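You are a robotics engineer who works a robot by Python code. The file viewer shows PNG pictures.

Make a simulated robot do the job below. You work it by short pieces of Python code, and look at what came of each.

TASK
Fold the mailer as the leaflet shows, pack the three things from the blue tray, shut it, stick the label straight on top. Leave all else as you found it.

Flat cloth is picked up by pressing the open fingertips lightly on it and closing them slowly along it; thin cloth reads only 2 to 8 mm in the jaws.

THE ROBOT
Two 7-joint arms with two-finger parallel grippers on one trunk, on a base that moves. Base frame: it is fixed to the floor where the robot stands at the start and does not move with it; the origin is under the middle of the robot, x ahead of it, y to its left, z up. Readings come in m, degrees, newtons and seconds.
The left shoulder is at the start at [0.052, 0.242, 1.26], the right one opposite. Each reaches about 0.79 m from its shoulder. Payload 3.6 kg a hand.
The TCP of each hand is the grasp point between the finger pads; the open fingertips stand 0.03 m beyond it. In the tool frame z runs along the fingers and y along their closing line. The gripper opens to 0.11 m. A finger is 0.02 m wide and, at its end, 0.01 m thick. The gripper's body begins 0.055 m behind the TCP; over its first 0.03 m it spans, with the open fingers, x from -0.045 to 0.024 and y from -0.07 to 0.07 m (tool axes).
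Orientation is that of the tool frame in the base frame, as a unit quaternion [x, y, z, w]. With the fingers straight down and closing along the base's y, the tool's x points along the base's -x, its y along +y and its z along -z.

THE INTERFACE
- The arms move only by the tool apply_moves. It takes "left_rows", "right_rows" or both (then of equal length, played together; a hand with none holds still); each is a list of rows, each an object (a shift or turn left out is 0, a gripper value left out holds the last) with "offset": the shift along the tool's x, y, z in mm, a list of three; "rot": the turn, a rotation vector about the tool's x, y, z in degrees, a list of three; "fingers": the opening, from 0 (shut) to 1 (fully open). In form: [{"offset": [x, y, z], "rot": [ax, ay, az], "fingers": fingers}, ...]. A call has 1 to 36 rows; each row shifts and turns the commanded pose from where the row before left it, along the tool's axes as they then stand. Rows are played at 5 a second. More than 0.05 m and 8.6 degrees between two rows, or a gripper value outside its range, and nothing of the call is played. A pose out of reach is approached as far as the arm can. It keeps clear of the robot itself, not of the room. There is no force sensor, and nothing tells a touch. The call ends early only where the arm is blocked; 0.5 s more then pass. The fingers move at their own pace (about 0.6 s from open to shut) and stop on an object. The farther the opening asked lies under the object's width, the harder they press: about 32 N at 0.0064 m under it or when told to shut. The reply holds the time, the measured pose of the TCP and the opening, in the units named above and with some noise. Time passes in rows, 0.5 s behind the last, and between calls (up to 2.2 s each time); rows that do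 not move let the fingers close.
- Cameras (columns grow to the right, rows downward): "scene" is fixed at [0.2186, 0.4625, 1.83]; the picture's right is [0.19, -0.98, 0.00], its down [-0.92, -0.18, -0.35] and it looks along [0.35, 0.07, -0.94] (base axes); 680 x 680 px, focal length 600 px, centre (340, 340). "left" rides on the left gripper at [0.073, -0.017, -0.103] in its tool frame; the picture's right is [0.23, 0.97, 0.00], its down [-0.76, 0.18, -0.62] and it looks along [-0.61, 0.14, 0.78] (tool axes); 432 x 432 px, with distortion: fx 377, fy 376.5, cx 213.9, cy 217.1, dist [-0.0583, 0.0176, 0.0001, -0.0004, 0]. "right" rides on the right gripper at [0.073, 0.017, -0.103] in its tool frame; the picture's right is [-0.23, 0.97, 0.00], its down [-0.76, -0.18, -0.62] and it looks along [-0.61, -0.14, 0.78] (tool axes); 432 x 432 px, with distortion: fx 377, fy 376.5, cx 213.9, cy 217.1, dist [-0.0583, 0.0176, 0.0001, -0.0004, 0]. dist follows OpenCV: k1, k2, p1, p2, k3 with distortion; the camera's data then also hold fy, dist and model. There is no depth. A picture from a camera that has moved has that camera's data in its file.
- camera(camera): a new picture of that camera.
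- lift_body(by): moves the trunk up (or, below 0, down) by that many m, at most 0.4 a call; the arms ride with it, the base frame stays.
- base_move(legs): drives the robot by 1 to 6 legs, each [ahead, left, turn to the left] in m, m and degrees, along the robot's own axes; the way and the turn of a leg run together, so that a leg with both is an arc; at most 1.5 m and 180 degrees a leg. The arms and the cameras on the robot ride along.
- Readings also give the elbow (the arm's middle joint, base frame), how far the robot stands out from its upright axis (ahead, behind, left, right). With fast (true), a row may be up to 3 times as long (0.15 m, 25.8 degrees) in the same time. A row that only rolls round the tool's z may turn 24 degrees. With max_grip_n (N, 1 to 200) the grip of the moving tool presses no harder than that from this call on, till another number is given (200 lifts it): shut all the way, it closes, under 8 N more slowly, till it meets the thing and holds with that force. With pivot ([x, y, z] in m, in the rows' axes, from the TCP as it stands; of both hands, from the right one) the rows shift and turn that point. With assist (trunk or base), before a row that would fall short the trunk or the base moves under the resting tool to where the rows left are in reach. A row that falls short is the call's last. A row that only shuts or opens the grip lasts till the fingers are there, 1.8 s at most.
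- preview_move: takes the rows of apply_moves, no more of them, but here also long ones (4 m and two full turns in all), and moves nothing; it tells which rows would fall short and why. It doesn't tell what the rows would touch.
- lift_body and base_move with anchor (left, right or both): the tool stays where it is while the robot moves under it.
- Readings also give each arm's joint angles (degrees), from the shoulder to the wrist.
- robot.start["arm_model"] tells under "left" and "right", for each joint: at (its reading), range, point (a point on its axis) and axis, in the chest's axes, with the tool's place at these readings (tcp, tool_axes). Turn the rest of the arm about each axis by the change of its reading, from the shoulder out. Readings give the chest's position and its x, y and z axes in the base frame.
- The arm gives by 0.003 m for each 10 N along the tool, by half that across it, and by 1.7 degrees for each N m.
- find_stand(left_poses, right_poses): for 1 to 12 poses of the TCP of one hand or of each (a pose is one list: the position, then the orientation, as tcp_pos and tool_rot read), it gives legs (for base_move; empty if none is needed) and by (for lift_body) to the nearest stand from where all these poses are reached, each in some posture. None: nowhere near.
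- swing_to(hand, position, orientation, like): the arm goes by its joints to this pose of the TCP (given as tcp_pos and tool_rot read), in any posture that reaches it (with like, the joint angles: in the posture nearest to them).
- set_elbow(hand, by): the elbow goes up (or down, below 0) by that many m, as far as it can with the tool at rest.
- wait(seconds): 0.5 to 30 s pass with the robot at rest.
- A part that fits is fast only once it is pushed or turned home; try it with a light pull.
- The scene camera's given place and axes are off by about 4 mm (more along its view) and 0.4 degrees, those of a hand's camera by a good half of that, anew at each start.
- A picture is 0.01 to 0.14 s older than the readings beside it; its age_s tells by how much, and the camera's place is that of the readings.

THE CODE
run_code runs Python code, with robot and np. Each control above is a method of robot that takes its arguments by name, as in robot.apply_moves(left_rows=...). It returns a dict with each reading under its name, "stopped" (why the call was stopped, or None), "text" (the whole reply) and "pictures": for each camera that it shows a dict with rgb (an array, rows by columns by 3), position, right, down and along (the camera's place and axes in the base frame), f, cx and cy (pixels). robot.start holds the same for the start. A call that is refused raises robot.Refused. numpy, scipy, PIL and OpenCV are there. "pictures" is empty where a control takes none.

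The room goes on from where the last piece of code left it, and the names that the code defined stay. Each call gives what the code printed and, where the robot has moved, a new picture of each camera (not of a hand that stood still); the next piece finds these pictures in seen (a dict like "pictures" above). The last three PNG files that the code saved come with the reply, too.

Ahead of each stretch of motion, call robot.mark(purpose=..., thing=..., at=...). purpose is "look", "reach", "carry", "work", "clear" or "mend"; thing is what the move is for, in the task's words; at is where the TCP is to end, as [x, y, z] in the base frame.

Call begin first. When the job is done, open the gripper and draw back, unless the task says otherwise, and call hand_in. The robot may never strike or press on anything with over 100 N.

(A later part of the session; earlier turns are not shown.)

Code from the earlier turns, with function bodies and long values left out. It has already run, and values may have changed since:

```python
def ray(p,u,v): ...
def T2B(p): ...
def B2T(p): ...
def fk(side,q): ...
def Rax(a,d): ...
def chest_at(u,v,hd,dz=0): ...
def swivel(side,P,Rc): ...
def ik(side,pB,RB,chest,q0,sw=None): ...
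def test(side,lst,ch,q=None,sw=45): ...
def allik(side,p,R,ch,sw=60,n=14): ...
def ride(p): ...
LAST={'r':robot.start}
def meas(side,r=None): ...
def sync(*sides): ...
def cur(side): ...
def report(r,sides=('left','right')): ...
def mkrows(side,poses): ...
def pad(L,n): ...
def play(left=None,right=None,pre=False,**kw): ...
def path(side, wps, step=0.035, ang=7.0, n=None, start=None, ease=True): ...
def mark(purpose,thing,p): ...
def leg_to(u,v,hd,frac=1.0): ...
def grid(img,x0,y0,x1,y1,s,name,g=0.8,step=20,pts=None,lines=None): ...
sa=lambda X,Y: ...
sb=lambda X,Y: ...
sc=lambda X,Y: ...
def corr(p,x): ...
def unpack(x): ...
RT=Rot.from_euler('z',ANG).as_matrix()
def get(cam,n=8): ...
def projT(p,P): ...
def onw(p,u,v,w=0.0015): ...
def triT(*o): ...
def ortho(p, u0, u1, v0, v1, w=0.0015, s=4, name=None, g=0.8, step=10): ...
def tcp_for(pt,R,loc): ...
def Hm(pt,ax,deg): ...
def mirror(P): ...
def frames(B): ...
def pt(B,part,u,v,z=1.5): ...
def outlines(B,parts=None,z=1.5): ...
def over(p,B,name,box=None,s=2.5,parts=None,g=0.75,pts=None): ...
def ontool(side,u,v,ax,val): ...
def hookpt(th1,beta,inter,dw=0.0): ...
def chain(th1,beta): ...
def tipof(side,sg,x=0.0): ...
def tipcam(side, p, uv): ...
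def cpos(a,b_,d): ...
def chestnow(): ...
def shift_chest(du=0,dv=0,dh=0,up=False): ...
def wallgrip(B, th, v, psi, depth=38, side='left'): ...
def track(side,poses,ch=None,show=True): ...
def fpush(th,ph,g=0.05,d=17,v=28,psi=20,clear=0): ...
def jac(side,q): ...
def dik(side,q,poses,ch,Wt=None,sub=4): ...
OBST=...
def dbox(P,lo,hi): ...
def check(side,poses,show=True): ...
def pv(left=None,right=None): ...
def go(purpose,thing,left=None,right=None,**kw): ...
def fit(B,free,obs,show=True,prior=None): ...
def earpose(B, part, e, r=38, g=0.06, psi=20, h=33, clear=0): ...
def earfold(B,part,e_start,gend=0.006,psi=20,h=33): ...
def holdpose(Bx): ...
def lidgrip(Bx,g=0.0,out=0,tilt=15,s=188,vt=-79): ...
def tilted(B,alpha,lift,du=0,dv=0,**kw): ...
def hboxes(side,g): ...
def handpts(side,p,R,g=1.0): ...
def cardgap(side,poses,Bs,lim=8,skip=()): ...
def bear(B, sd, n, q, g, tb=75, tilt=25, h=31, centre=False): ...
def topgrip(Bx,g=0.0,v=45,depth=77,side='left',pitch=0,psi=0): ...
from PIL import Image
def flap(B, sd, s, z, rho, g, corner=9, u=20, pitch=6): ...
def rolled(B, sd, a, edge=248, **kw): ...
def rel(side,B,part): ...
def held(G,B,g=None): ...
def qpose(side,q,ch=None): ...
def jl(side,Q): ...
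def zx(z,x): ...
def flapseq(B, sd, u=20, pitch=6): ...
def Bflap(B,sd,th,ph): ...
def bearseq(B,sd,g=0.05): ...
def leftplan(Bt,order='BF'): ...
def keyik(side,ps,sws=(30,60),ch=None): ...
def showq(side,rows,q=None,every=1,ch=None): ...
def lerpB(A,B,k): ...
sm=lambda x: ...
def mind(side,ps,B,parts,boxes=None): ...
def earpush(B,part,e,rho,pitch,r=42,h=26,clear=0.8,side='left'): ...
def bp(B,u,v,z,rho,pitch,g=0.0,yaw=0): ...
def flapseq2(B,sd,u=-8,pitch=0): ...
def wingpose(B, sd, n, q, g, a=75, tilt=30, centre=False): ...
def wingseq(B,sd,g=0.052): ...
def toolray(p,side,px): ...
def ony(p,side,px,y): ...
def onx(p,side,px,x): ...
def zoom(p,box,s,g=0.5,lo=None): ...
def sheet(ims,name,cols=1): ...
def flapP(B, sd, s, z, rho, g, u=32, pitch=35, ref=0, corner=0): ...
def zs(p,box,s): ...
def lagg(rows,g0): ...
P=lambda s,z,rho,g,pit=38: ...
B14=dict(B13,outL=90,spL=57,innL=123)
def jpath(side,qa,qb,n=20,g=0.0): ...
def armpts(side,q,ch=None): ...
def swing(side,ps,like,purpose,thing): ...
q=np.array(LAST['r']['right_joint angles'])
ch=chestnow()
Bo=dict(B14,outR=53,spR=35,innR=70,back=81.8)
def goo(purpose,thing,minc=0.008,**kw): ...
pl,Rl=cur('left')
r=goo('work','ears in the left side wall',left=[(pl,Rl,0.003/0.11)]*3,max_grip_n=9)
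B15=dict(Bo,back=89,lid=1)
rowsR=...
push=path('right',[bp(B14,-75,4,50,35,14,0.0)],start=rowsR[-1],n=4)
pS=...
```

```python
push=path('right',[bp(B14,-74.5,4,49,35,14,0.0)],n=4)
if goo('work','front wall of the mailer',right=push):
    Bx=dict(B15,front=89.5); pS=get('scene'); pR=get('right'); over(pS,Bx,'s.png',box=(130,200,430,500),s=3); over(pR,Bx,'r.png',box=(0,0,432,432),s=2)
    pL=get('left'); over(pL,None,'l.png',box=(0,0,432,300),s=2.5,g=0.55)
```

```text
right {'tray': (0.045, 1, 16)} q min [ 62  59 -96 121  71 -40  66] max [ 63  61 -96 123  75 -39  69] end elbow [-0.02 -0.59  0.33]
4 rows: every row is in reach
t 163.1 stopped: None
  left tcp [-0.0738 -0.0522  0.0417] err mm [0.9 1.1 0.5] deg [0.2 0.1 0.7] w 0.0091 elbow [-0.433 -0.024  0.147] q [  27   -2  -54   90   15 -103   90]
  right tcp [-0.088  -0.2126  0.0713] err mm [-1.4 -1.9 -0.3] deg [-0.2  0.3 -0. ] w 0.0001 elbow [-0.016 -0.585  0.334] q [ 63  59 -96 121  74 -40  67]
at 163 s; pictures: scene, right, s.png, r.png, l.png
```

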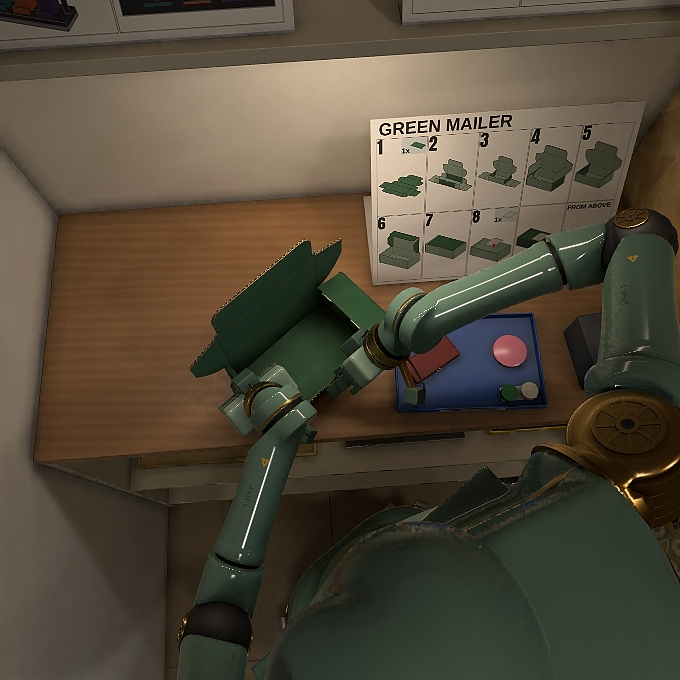

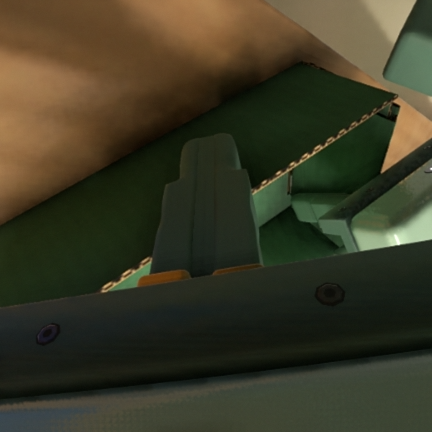

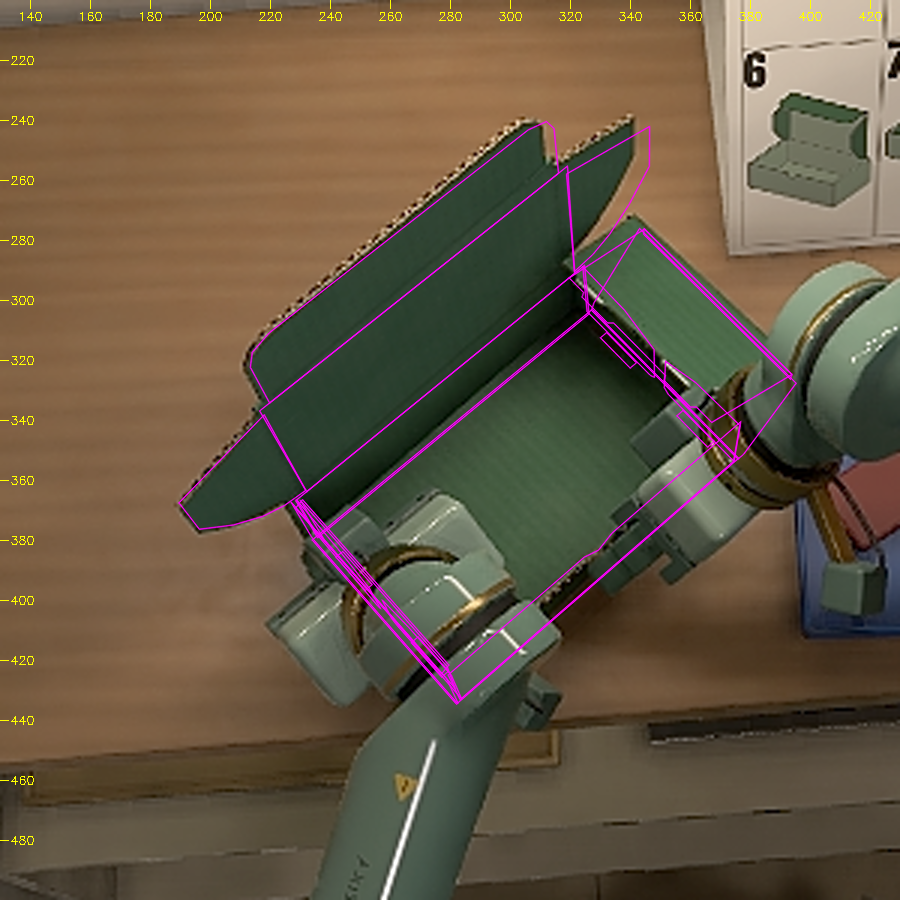

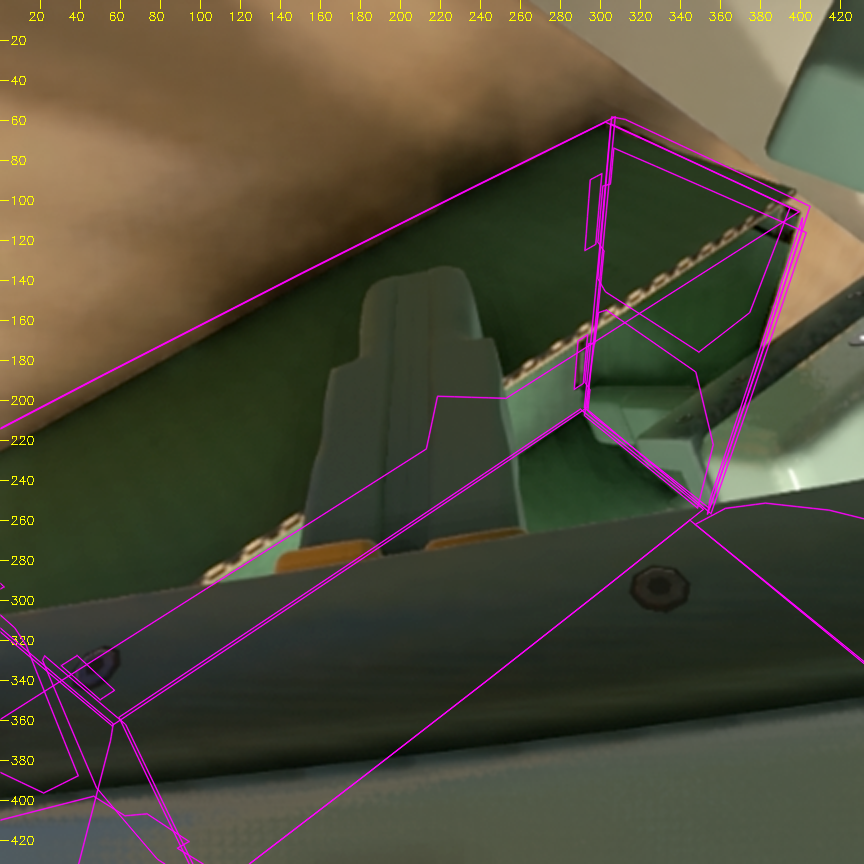

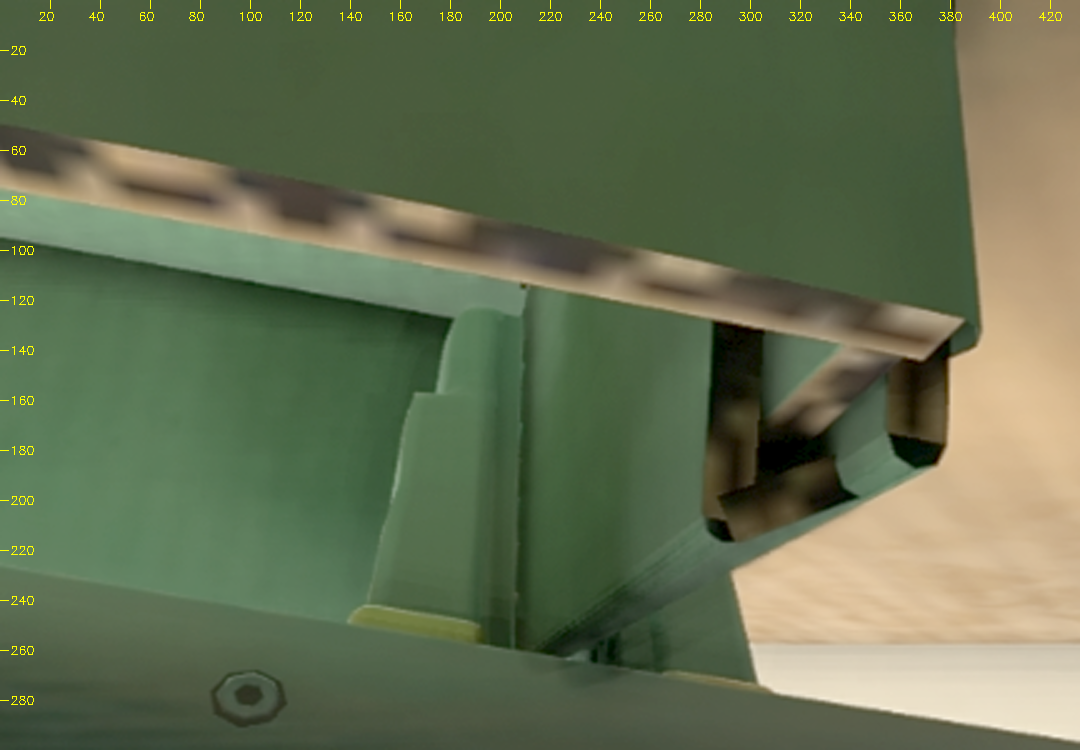

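```python
pl,Rl=cur('left')
rowsR=path('right',[bp(B14,-83,14,50,38,14,0.0),bp(B14,-86,38,51,43,14,0.0),bp(B14,-82,46,51,45,14,0.0),bp(B14,-74.5,46,50,45,14,0.0)],step=0.009,ang=5)
# gap between the two hands
def handgap(psL,psR):
    m=9
    for k,(lo,hi) in hboxes('left',psL[2]).items():
        G=np.array(np.meshgrid(*[np.linspace(a,b,6) for a,b in zip(lo,hi)])).reshape(3,-1).T@psL[1].T+psL[0]; Q=(G-psR[0])@psR[1]
        for k2,(l2,h2) in hboxes('right',psR[2]).items():
            d=dbox(Q,l2,h2).min()
            if d<m: m=d;w=(k,k2)
    return round(m*1000),w
print([handgap((pl,Rl,0.08),x) for x in rowsR[::2]])
r=goo('work','front wall of the mailer',left=[(pl,Rl)],max_grip_n=3.5)
if goo('work','front wall of the mailer',right=rowsR):
    Bx=dict(B15,front=89.5); pS=get('scene'); pR=get('right'); over(pS,Bx,'s.png',box=(130,200,430,500),s=3); over(pR,Bx,'r.png',box=(0,0,432,432),s=2)
    pL=get('left'); over(pL,None,'l.png',box=(0,0,432,300),s=2.5,g=0.55)
```

```text
[(44, ('wrist', 'body')), (37, ('wrist', 'body')), (26, ('wrist', 'body')), (21, ('wrist', 'body'))]
left {'table': (0.059, 0, 40)} q min [  27   -2  -55   90   16 -102   89] max [  27   -2  -55   90   16 -102   89] end elbow [-0.43 -0.02  0.15]
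1 rows: every row is in reach
t 163.6 stopped: None
  left tcp [-0.0734 -0.0524  0.0417] err mm [1.2 0.9 0.5] deg [0.5 0.2 0.6] w 0.0096 elbow [-0.429 -0.025  0.148] q [  27   -3  -54   90   15 -103   90]
  right tcp [-0.0863 -0.2116  0.0713] err mm [ 0.3 -0.9 -0.3] deg [-0.1  0.3 -0.2] w 0.0001 elbow [-0.016 -0.585  0.334] q [ 63  59 -96 121  74 -40  67]
right {'tray': (0.039, 3, 16)} q min [ 60  55 -97 116  75 -39  53] max [ 63  59 -96 121  82 -28  65] end elbow [-0.01 -0.57  0.32]
8 rows: every row is in reach
t 165.7 stopped: None
  left tcp [-0.0737 -0.052   0.0417] err mm [0.9 1.3 0.5] deg [0.3 0.3 0.6] w 0.01 elbow [-0.432 -0.027  0.147] q [  26   -3  -54   90   16 -103   90]
  right tcp [-0.1104 -0.1822  0.069 ] err mm [-1.2 -2.  -0.4] deg [-0.   0.3  0.2] w 0.0001 elbow [-0.011 -0.567  0.318] q [ 63  55 -98 117  82 -28  54]
at 166 s; pictures: scene, right, s.png, r.png, l.png
```

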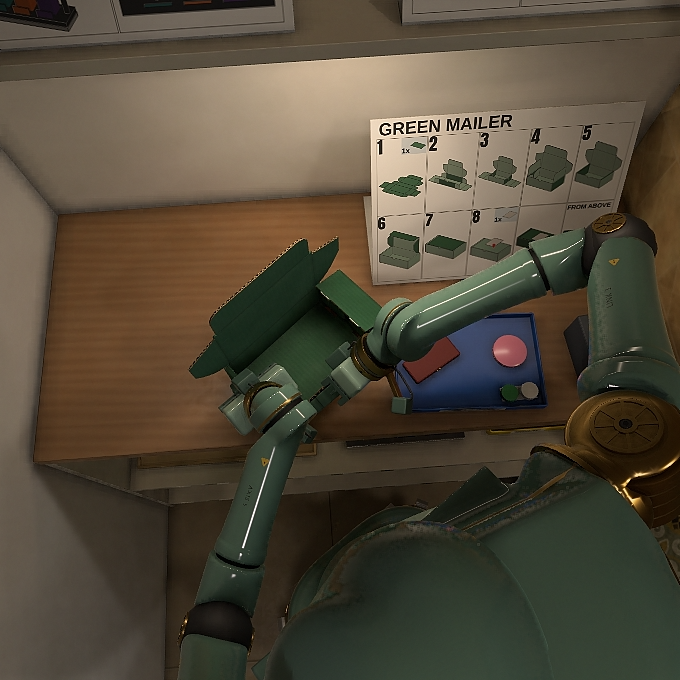

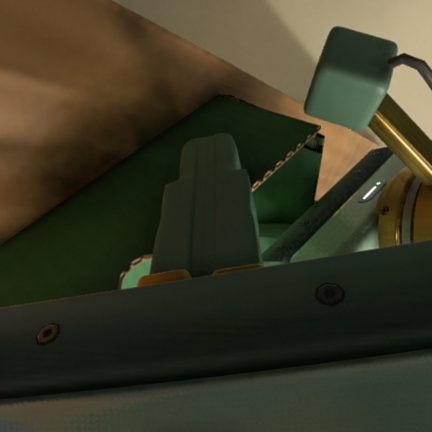

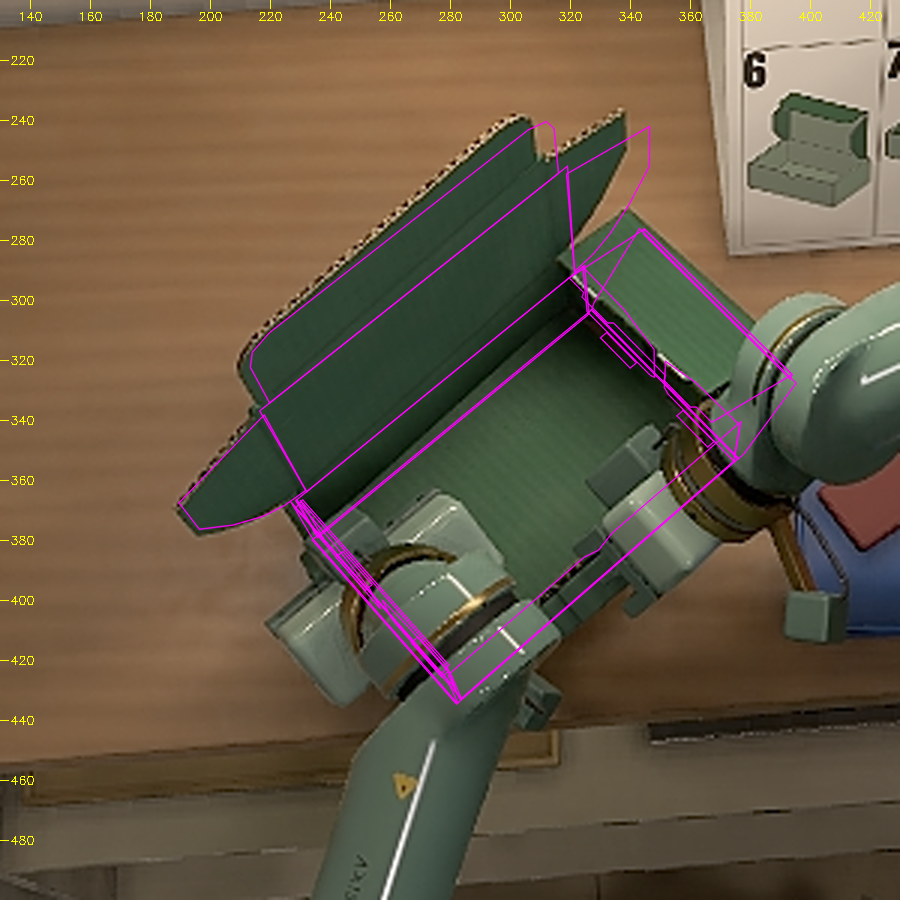

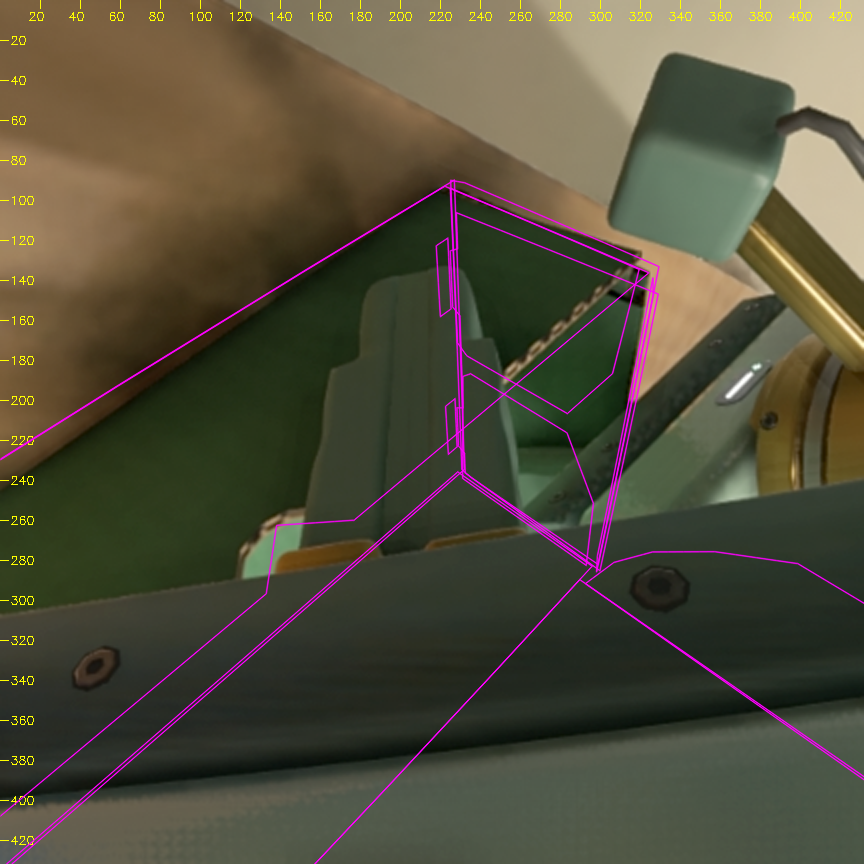

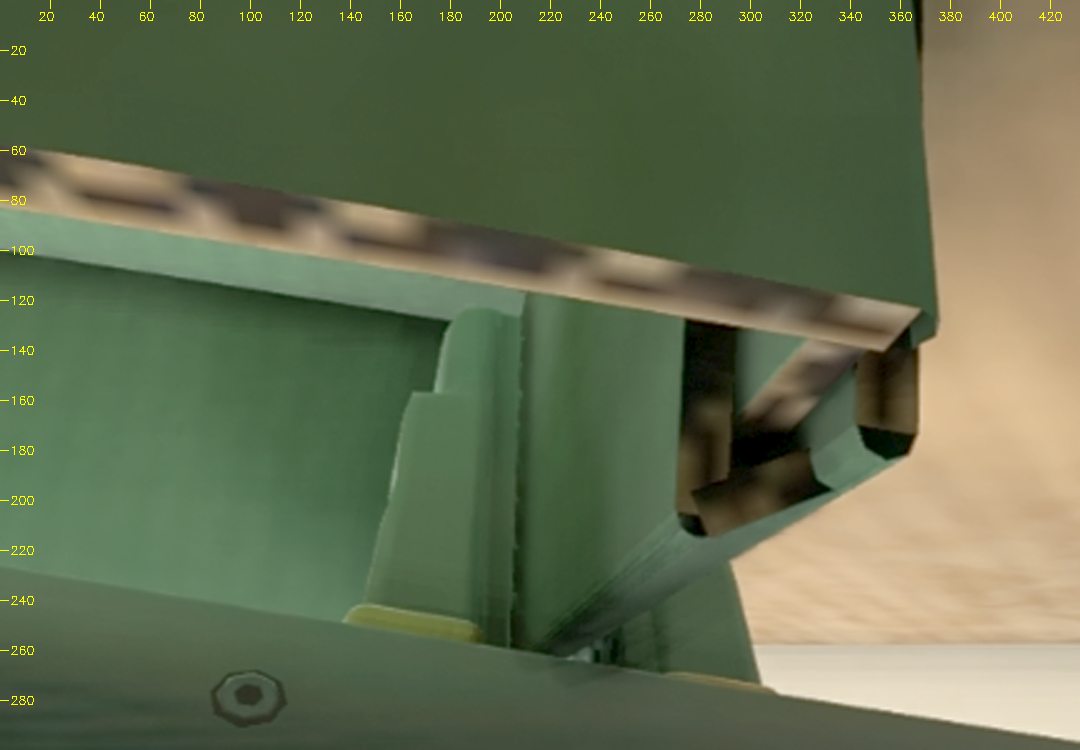

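```python
pl,Rl=cur('left')
Fi=np.linalg.inv(frames(B14)['base'])
G=np.array([[x,y,z] for x in (0.06,0.096) for y in (-0.034,-0.002) for z in (-0.14,-0.097)])@Rl.T+pl; print((np.c_[G*1000,np.ones(8)]@Fi.T)[:,:3].round(0))
for s,z,rho,pit in ((66,50,52,10),(72,48,58,8),(80,46,62,6),(80,42,65,4),(86,42,66,4)):
    ps=bp(B14,-76,s,z,rho,pit,0.0); ps2=bp(B14,-86,s,z,rho,pit,0.0); print(s,z,rho,handgap((pl,Rl,0.08),ps),handgap((pl,Rl,0.08),ps2),round(mind('right',ps,dict(B15,front=89),['outR','innR','earFR'])),dik('right',LAST['r']['right_joint angles'],path('right',[ps]),chestnow())[-1][0].round(0)); check('right',path('right',[ps]))
print(triT((pR,(305,108)),(get('scene'),(305.5,436)))) if False else None
```

```text
[[-108.   69.  115.]
 [ -82.   69.   81.]
 [-108.  101.  116.]
 [ -82.  101.   82.]
 [-136.   69.   93.]
 [-110.   70.   59.]
 [-136.  101.   93.]
 [-110.  102.   60.]]
66 50 52 (13, ('cam', 'f+')) (8, ('cam', 'f+')) 9 [ 60.  52. -97. 112. 103. -25.  33.]
right {'tray': (0.048, 0, 16), 'table': (0.049, 2, 16)} q min [ 60  52 -98 112  88 -26  33] max [ 63  54 -97 115 103 -25  48] end elbow [-0.01 -0.56  0.3 ]
72 48 58 (11, ('cam', 'F+')) (7, ('cam', 'f+')) 0 [ 53.  51. -89. 107. 122. -29.  16.]
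right {'tray': (0.043, 3, 15), 'table': (0.037, 3, 16)} q min [ 53  51 -98 107  87 -29  16] max [ 63  55 -89 116 122 -25  48] end elbow [-0.03 -0.56  0.28]
80 46 62 (6, ('cam', 'F+')) (5, ('cam', 'F+')) 8 [ 48.  49. -84. 104. 131. -33.   9.]
right {'tray': (0.033, 4, 15), 'table': (0.029, 4, 16)} q min [ 48  49 -98 104  87 -33   9] max [ 63  55 -84 116 131 -24  48] end elbow [-0.03 -0.56  0.27]
80 42 65 (10, ('cam', 'F+')) (7, ('cam', 'F+')) 0 [ 45.  48. -81. 100. 138. -37.   4.]
right {'tray': (0.023, 4, 15), 'table': (0.02, 4, 16)} q min [ 45  48 -99 100  88 -37   4] max [ 63  54 -81 115 138 -25  47] end elbow [-0.04 -0.56  0.26]
86 42 66 (8, ('cam', 'F+')) (4, ('cam', 'F+')) 0 [ 44.  47. -80.  99. 138. -38.   3.]
right {'tray': (0.024, 4, 15), 'table': (0.018, 4, 16)} q min [ 44  47 -99  99  88 -38   3] max [ 63  54 -80 115 138 -25  47] end elbow [-0.04 -0.55  0.25]
at 166 s; pictures: none, as the robot has not moved
```

```python
W=[bp(B14,-83.5,50,50,46,14,0.0),bp(B14,-83,68,50,51,13,0.0),bp(B14,-73.5,68,49,51,13,0.0)]
rowsR=path('right',W[:2],step=0.008,n=3)+path('right',W[2:],start=W[1],n=3)
print([handgap((pl,Rl,0.08),x) for x in rowsR],[round(mind('right',x,dict(B15,front=89,yaw=B15['yaw']+k),['outR','innR','earFR'])) for x in rowsR[2:] for k in (0,3)])
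if goo('work','front wall of the mailer',right=rowsR):
    Bx=dict(B15,front=89.5); pS=get('scene'); pR=get('right'); over(pS,Bx,'s.png',box=(130,200,430,500),s=3); over(pR,Bx,'r.png',box=(0,0,432,432),s=2)
    pL=get('left'); over(pL,None,'l.png',box=(0,0,432,300),s=2.5,g=0.55)
```

```text
[(19, ('wrist', 'body')), (14, ('cam', 'f+')), (8, ('cam', 'f+')), (10, ('wrist', 'body')), (10, ('wrist', 'body')), (10, ('wrist', 'body'))] [17, 21, 15, 19, 13, 17, 12, 15]
right {'tray': (0.043, 0, 16), 'table': (0.049, 5, 16)} q min [ 61  52 -99 113  80 -27  38] max [ 62  55 -98 118  95 -22  55] end elbow [-0.01 -0.56  0.31]
6 rows: every row is in reach
t 167.1 stopped: None
  left tcp [-0.0747 -0.0521  0.0414] err mm [-0.   1.2  0.2] deg [0.4 0.2 0.5] w 0.0094 elbow [-0.431 -0.025  0.145] q [  26   -2  -54   90   16 -103   90]
  right tcp [-0.119  -0.1636  0.0688] err mm [ 0.9 -0.3  2.5] deg [-0.6 -0.7  0.4] w 0.0001 elbow [-0.009 -0.557  0.307] q [ 62  52 -98 113  94 -24  40]
at 167 s; pictures: scene, right, s.png, r.png, l.png
```

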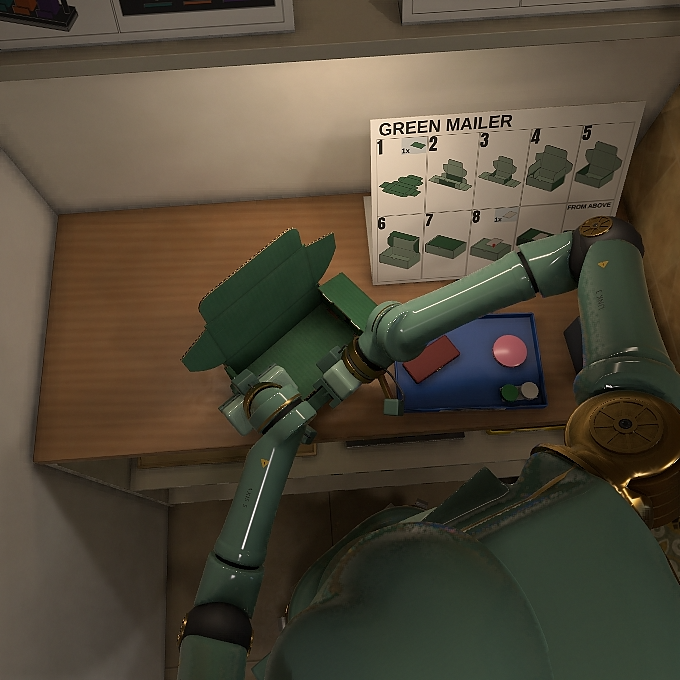

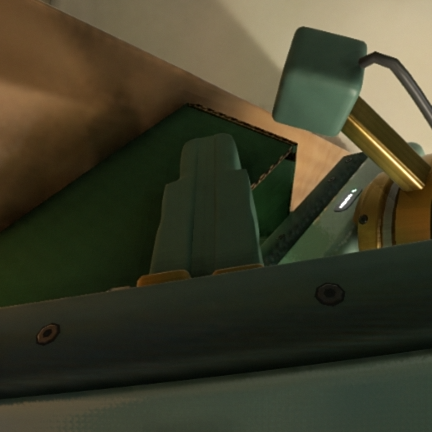

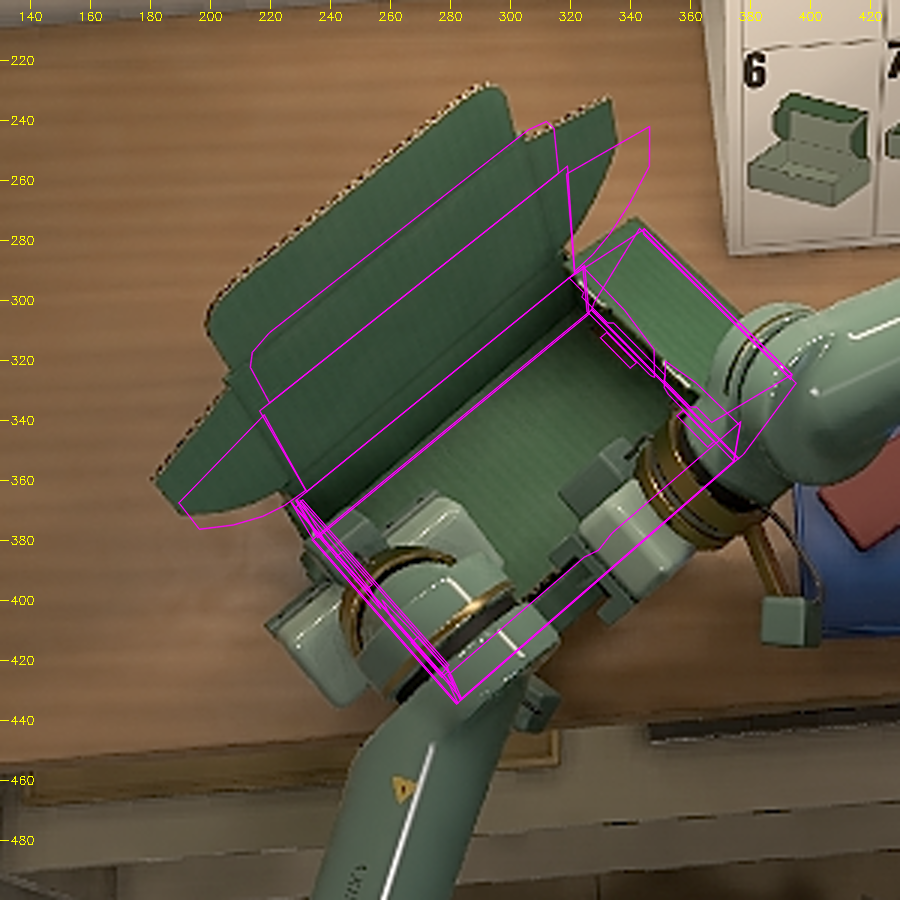

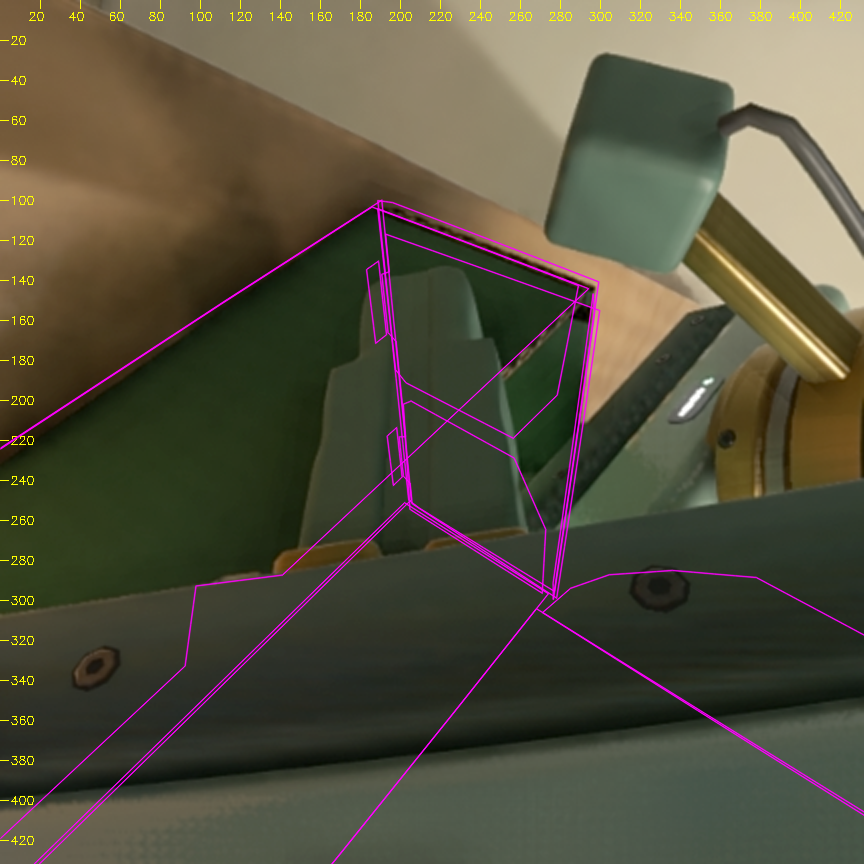

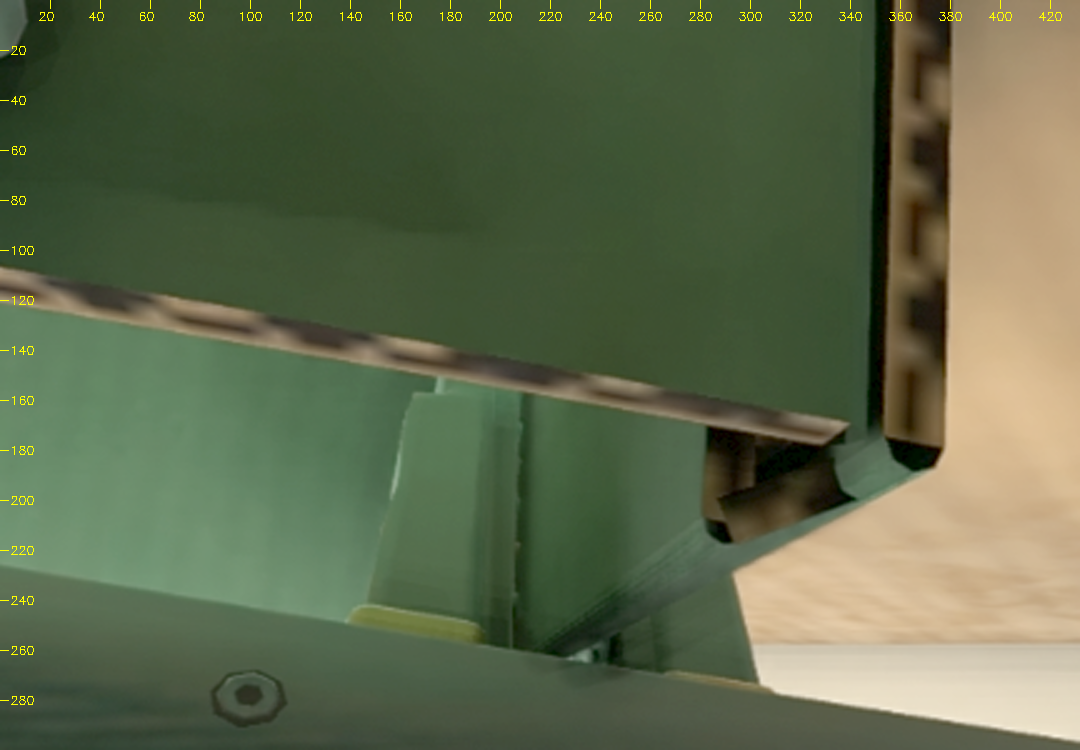

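```python
Bc=dict(Bo,yaw=B14['yaw']+1.5,u=B14['u']+2,v=B14['v']+2,back=81.8,front=88)
rowsR=path('right',[bp(B14,-86,45,54,46,14,0.0),bp(B14,-80,5,125,38,12,0.0),bp(B14,20,-35,250,29,5,0.0),bp(B14,95,-40,268,27,0,0.0),bp(B14,119,-36,240,25,-3,0.0),bp(B14,98,-32,234,25,-3,0.0),bp(B14,71,-32,234,25,-3,0.0)],step=0.035)
pl,Rl=cur('left'); n=len(rowsR); rowsL=[(pl,Rl,0.003/0.11)]*2+[(pl,Rl,0.0106/0.11)]*(n-2)
cardgap('right',rowsR,Bc,lim=10); print(min(handgap((pl,Rl,0.08),x) for x in rowsR[:5]))
if goo('mend','back wall of the mailer',minc=0.003,left=rowsL,right=rowsR):
    pS=get('scene'); Bx=dict(Bo,back=89.5,lid=2.5); over(pS,Bx,'s.png',box=(130,170,430,470),s=3); pL=get('left'); over(pL,None,'l.png',box=(0,0,432,300),s=2.5,g=0.55)
```

```text
right ('f+', 'front') [(0, 7.0)]
   right ('f-', 'front') [(0, 5.9)]
   right ('F-', 'front') [(0, 8.8)]
   right ('body', 'front') [(0, 0.0)]
   right ('f-', 'tuck') [(11, 8.7), (12, 6.8), (13, 1.6)]
   right ('f+', 'tuck') [(12, 7.1), (13, 1.6)]
   right ('F-', 'tuck') [(12, 8.8), (13, 3.6)]
   right ('F+', 'tuck') [(13, 8.6)]
(16, ('cam', 'f+'))
left {'table': (0.059, 0, 40)} q min [  26   -2  -54   91   16 -103   89] max [  26   -2  -54   91   16 -103   89] end elbow [-0.43 -0.02  0.14]
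right {'tray': (0.046, 0, 16), 'table': (0.054, 0, 16), 'shelf': (0.03, 10, 10)} q min [ 62  35 -99  71  80 -93  47] max [100  64 -92 129 144 -24  67] end elbow [ 0.03 -0.48  0.44]
15 rows: every row is in reach
t 170.6 stopped: None
  left tcp [-0.0733 -0.0539  0.043 ] err mm [ 1.3 -0.6  1.8] deg [-0.1 -0.2 -0.2] w 0.0113 elbow [-0.433 -0.023  0.142] q [  26   -2  -54   92   16 -103   89]
  right tcp [ 0.0531 -0.1426  0.2589] err mm [-0.6 -0.5 -1. ] deg [ 0.2 -0.3 -0.2] w 0.0001 elbow [ 0.028 -0.479  0.445] q [100  42 -96  87 140 -87  64]
at 171 s; pictures: scene, right, s.png, l.png
```

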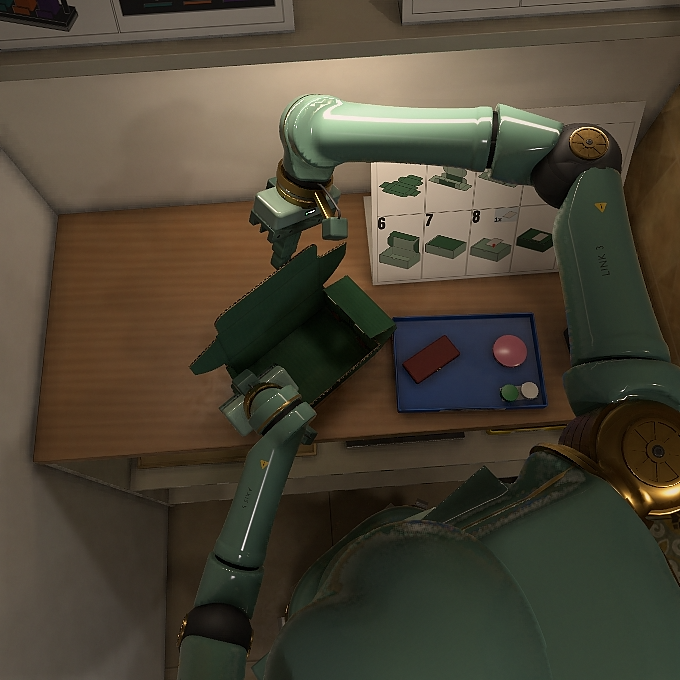

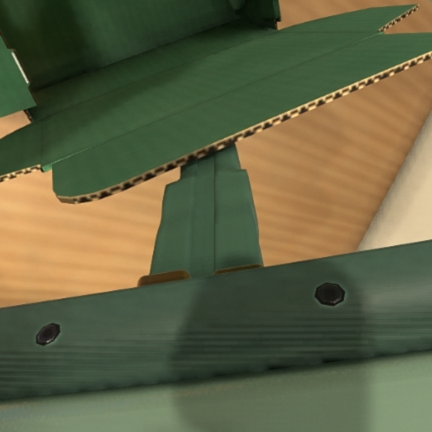

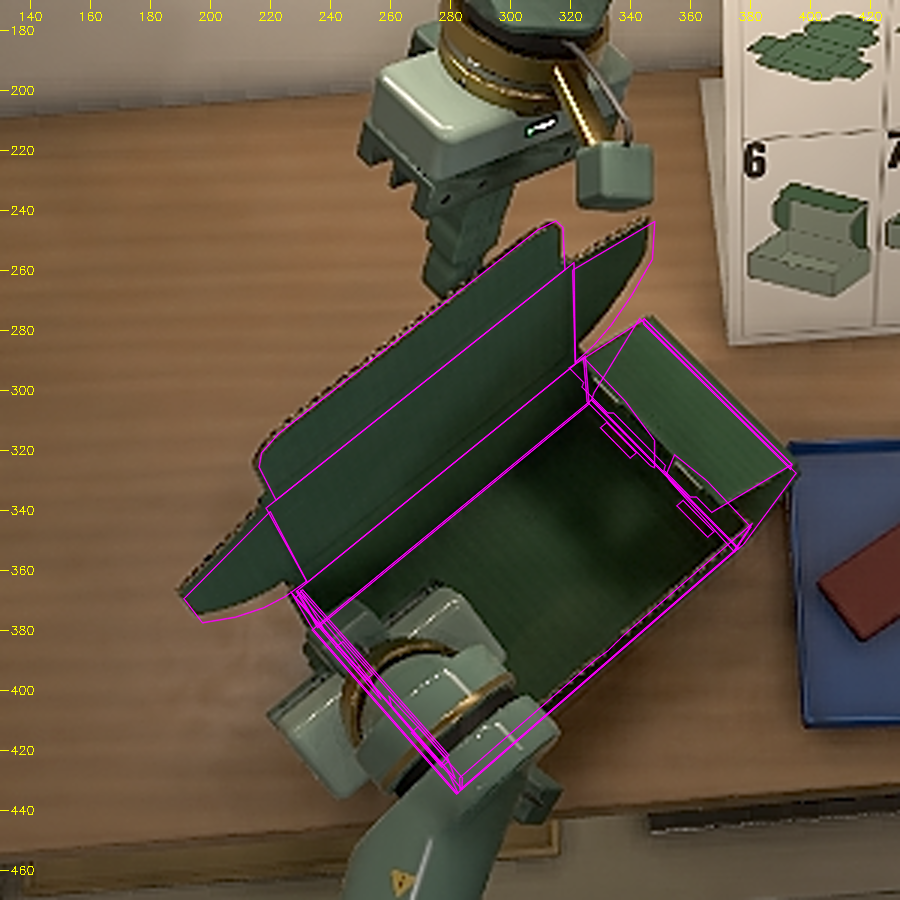

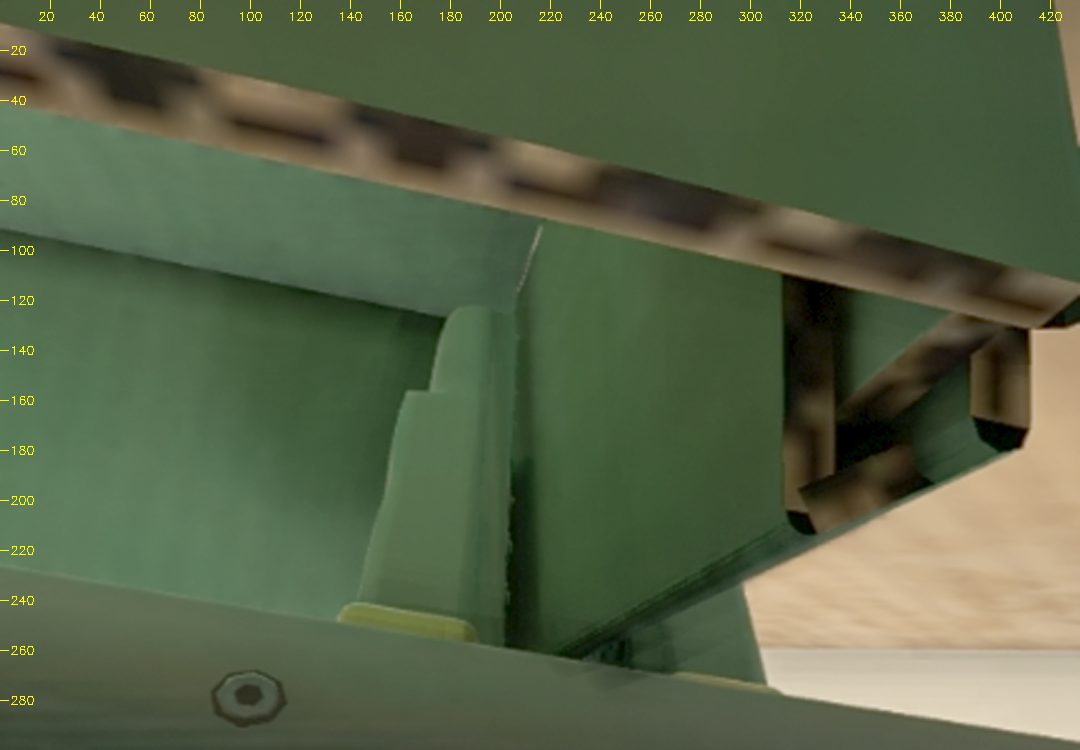

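```python
pR=get('right'); over(pS,None,'s.png',box=(180,230,400,440),s=4.5,g=0.45); over(pR,None,'r.png',box=(0,0,432,230),s=2.5,g=0.45)
```

```text
at 171 s; pictures: s.png, r.png
```

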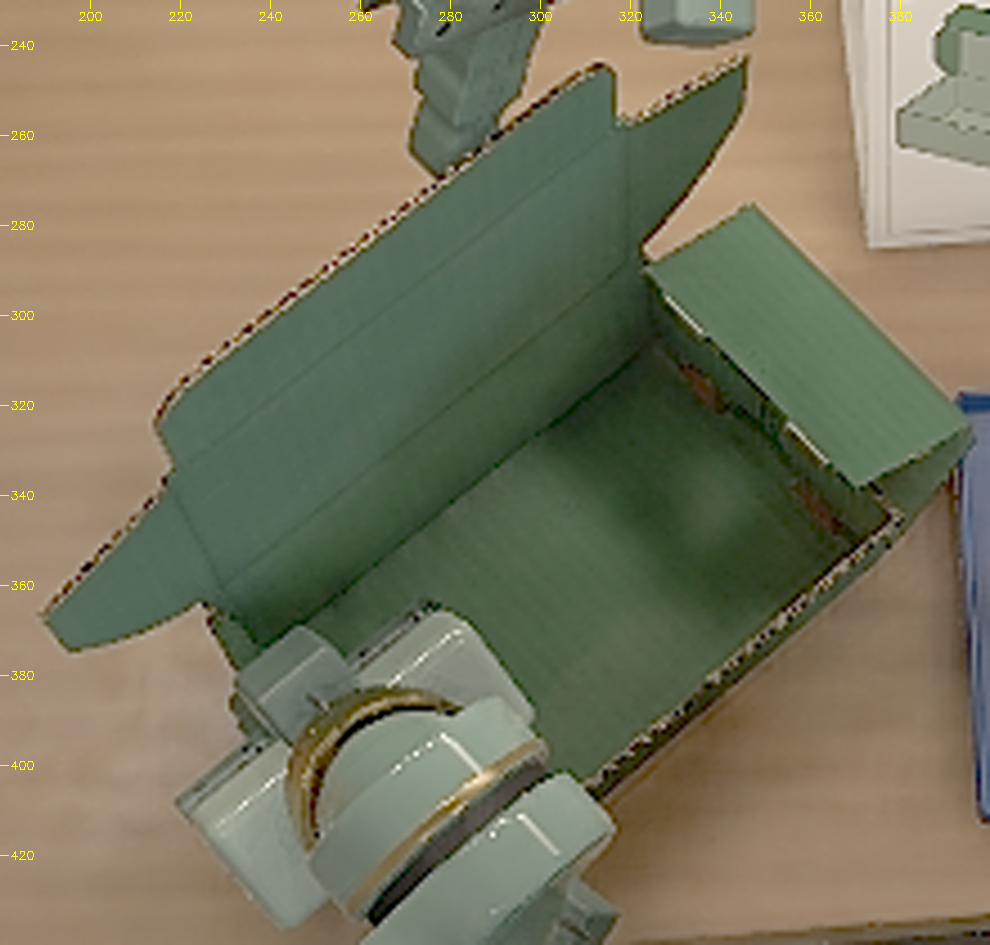

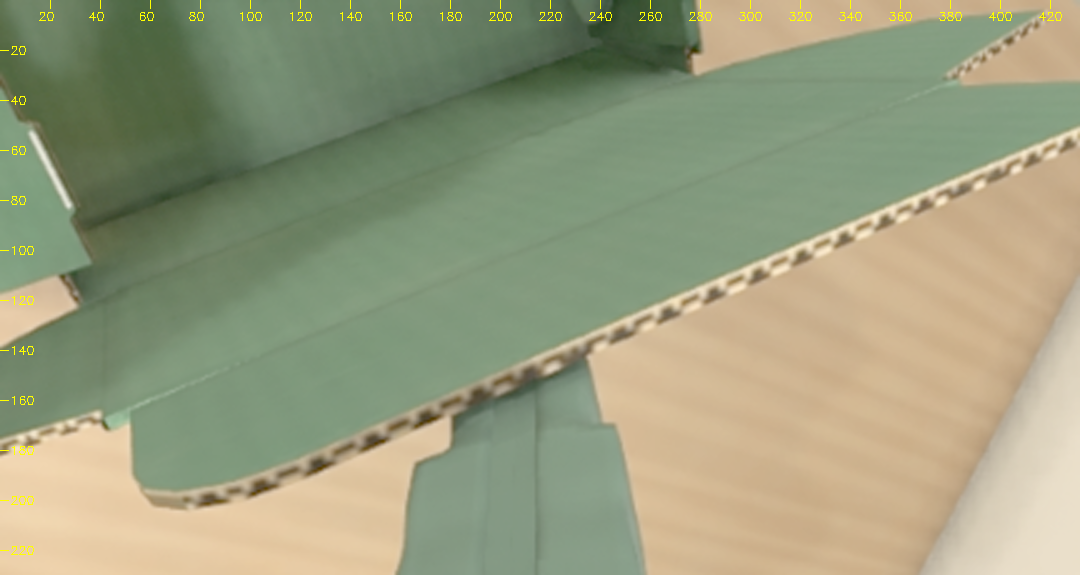

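```python
BC=((63.1,-100,2),(63.1,100,2)); LC=((130,-100),(130,100)); TC=((254,-90),(254,90)); FT=((-129.7,-100,.75),(-129.7,100,.75)); TT=((314,-70,.75),(314,70,.75))
obs=[(pS,'base',BC,(250,367.5)),(pS,'base',BC,(320,309.5)),(pS,'back',LC,(235,357)),(pS,'back',LC,(315,291)),(pS,'lid',TC,(225,330.5)),(pS,'lid',TC,(310,261.5)),(pS,'tuck',TT,(240,295.5)),(pS,'tuck',TT,(300,252.5)),
(pS,'front',FT,(315,400.5)),(pS,'front',FT,(370,353)),(pS,'base',(47,-101.5),(332,311)),(pS,'base',(-47,-101.5),(366,348)),(pS,'wingL',(228,154,.75),(189,366.5)),(pS,'wingR',(228,-154,.75),(346,242.5)),
(pR,'base',BC,(60,80.5)),(pR,'base',BC,(200,30)),(pR,'back',LC,(80,105)),(pR,'back',LC,(240,45)),(pR,'lid',TC,(80,152)),(pR,'lid',TC,(340,48)),(pR,'tuck',TT,(120,188)),(pR,'tuck',TT,(380,76)),
(pS,'innR',(-58,-245,.75),(370,338.5)),(pS,'innR',(58,-245,.75),(323,290)),(pS,'spR',(61.2,-179,0),(346.5,275.3)),(pS,'spR',(-61.2,-179,0),(395.5,324.5)),(pR,'innR',(58,-245,0),(36,105))]
B16=fit(dict(Bo,back=86,lid=6),['u','v','yaw','back','lid','tuck','front','outR','innR'],obs)
```

```text
{'u': -31.63, 'v': -151.08, 'yaw': 37.48, 'back': 81.75, 'lid': 12.41, 'tuck': 0.67, 'front': 83.46, 'outR': 48.81, 'innR': 69.61} res [-0.1  0.6 -1.2  0.1  0.4  1.9  3.6  0.8 -0.1  0.1 -0.5  0.9  1.   0.5 -0.2 -0.   0.2 -0.5 -0.6 -0.3 -0.   0.4 -0.3 -0.  -0.3 -0.1  0.4 -0.3  0.  -0.2  1.
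  0.6  0.7 -0.1  0.6  0.1]
at 171 s; pictures: none, as the robot has not moved
```

```python
pl,Rl=cur('left'); Fb=frames(B16)['base'][:3,:3]
Rn=Fb@Rax('x',1.6)@Fb.T@Rl; tip=pl+0.03*Rl[:,2]; pn=tip-0.03*Rn[:,2]+Fb@[0,-0.0003,0]
print(Fb.T@Rl[:,1],Fb.T@Rn[:,1])
r=goo('mend','left side wall of the mailer',left=path('left',[(pn,Rn)],n=3))
pS=get('scene'); Bx=dict(B16,back=89.5,lid=2.5,tuck=0); over(pS,Bx,'s.png',box=(180,230,400,440),s=4.5,g=0.45); pL=get('left'); over(pL,None,'l.png',box=(0,0,432,300),s=2.5,g=0.55)
```

```text
[-0.0054  0.9999  0.0087] [-0.0054  0.9993  0.0366]
left {'table': (0.058, 2, 40)} q min [  26   -3  -54   90   15 -104   89] max [  27   -2  -54   91   16 -103   89] end elbow [-0.43 -0.03  0.14]
3 rows: every row is in reach
t 171.5 stopped: None
  left tcp [-0.0729 -0.0544  0.0429] err mm [ 1.1 -0.4  1.7] deg [-0.3 -0.1 -0.2] w 0.0115 elbow [-0.43  -0.027  0.144] q [  27   -3  -54   90   16 -104   89]
  right tcp [ 0.0528 -0.1431  0.2597] err mm [-0.9 -1.  -0.2] deg [ 0.1 -0.2 -0.2] w 0.0001 elbow [ 0.028 -0.48   0.444] q [100  42 -96  87 140 -87  64]
at 171 s; pictures: scene, s.png, l.png
```

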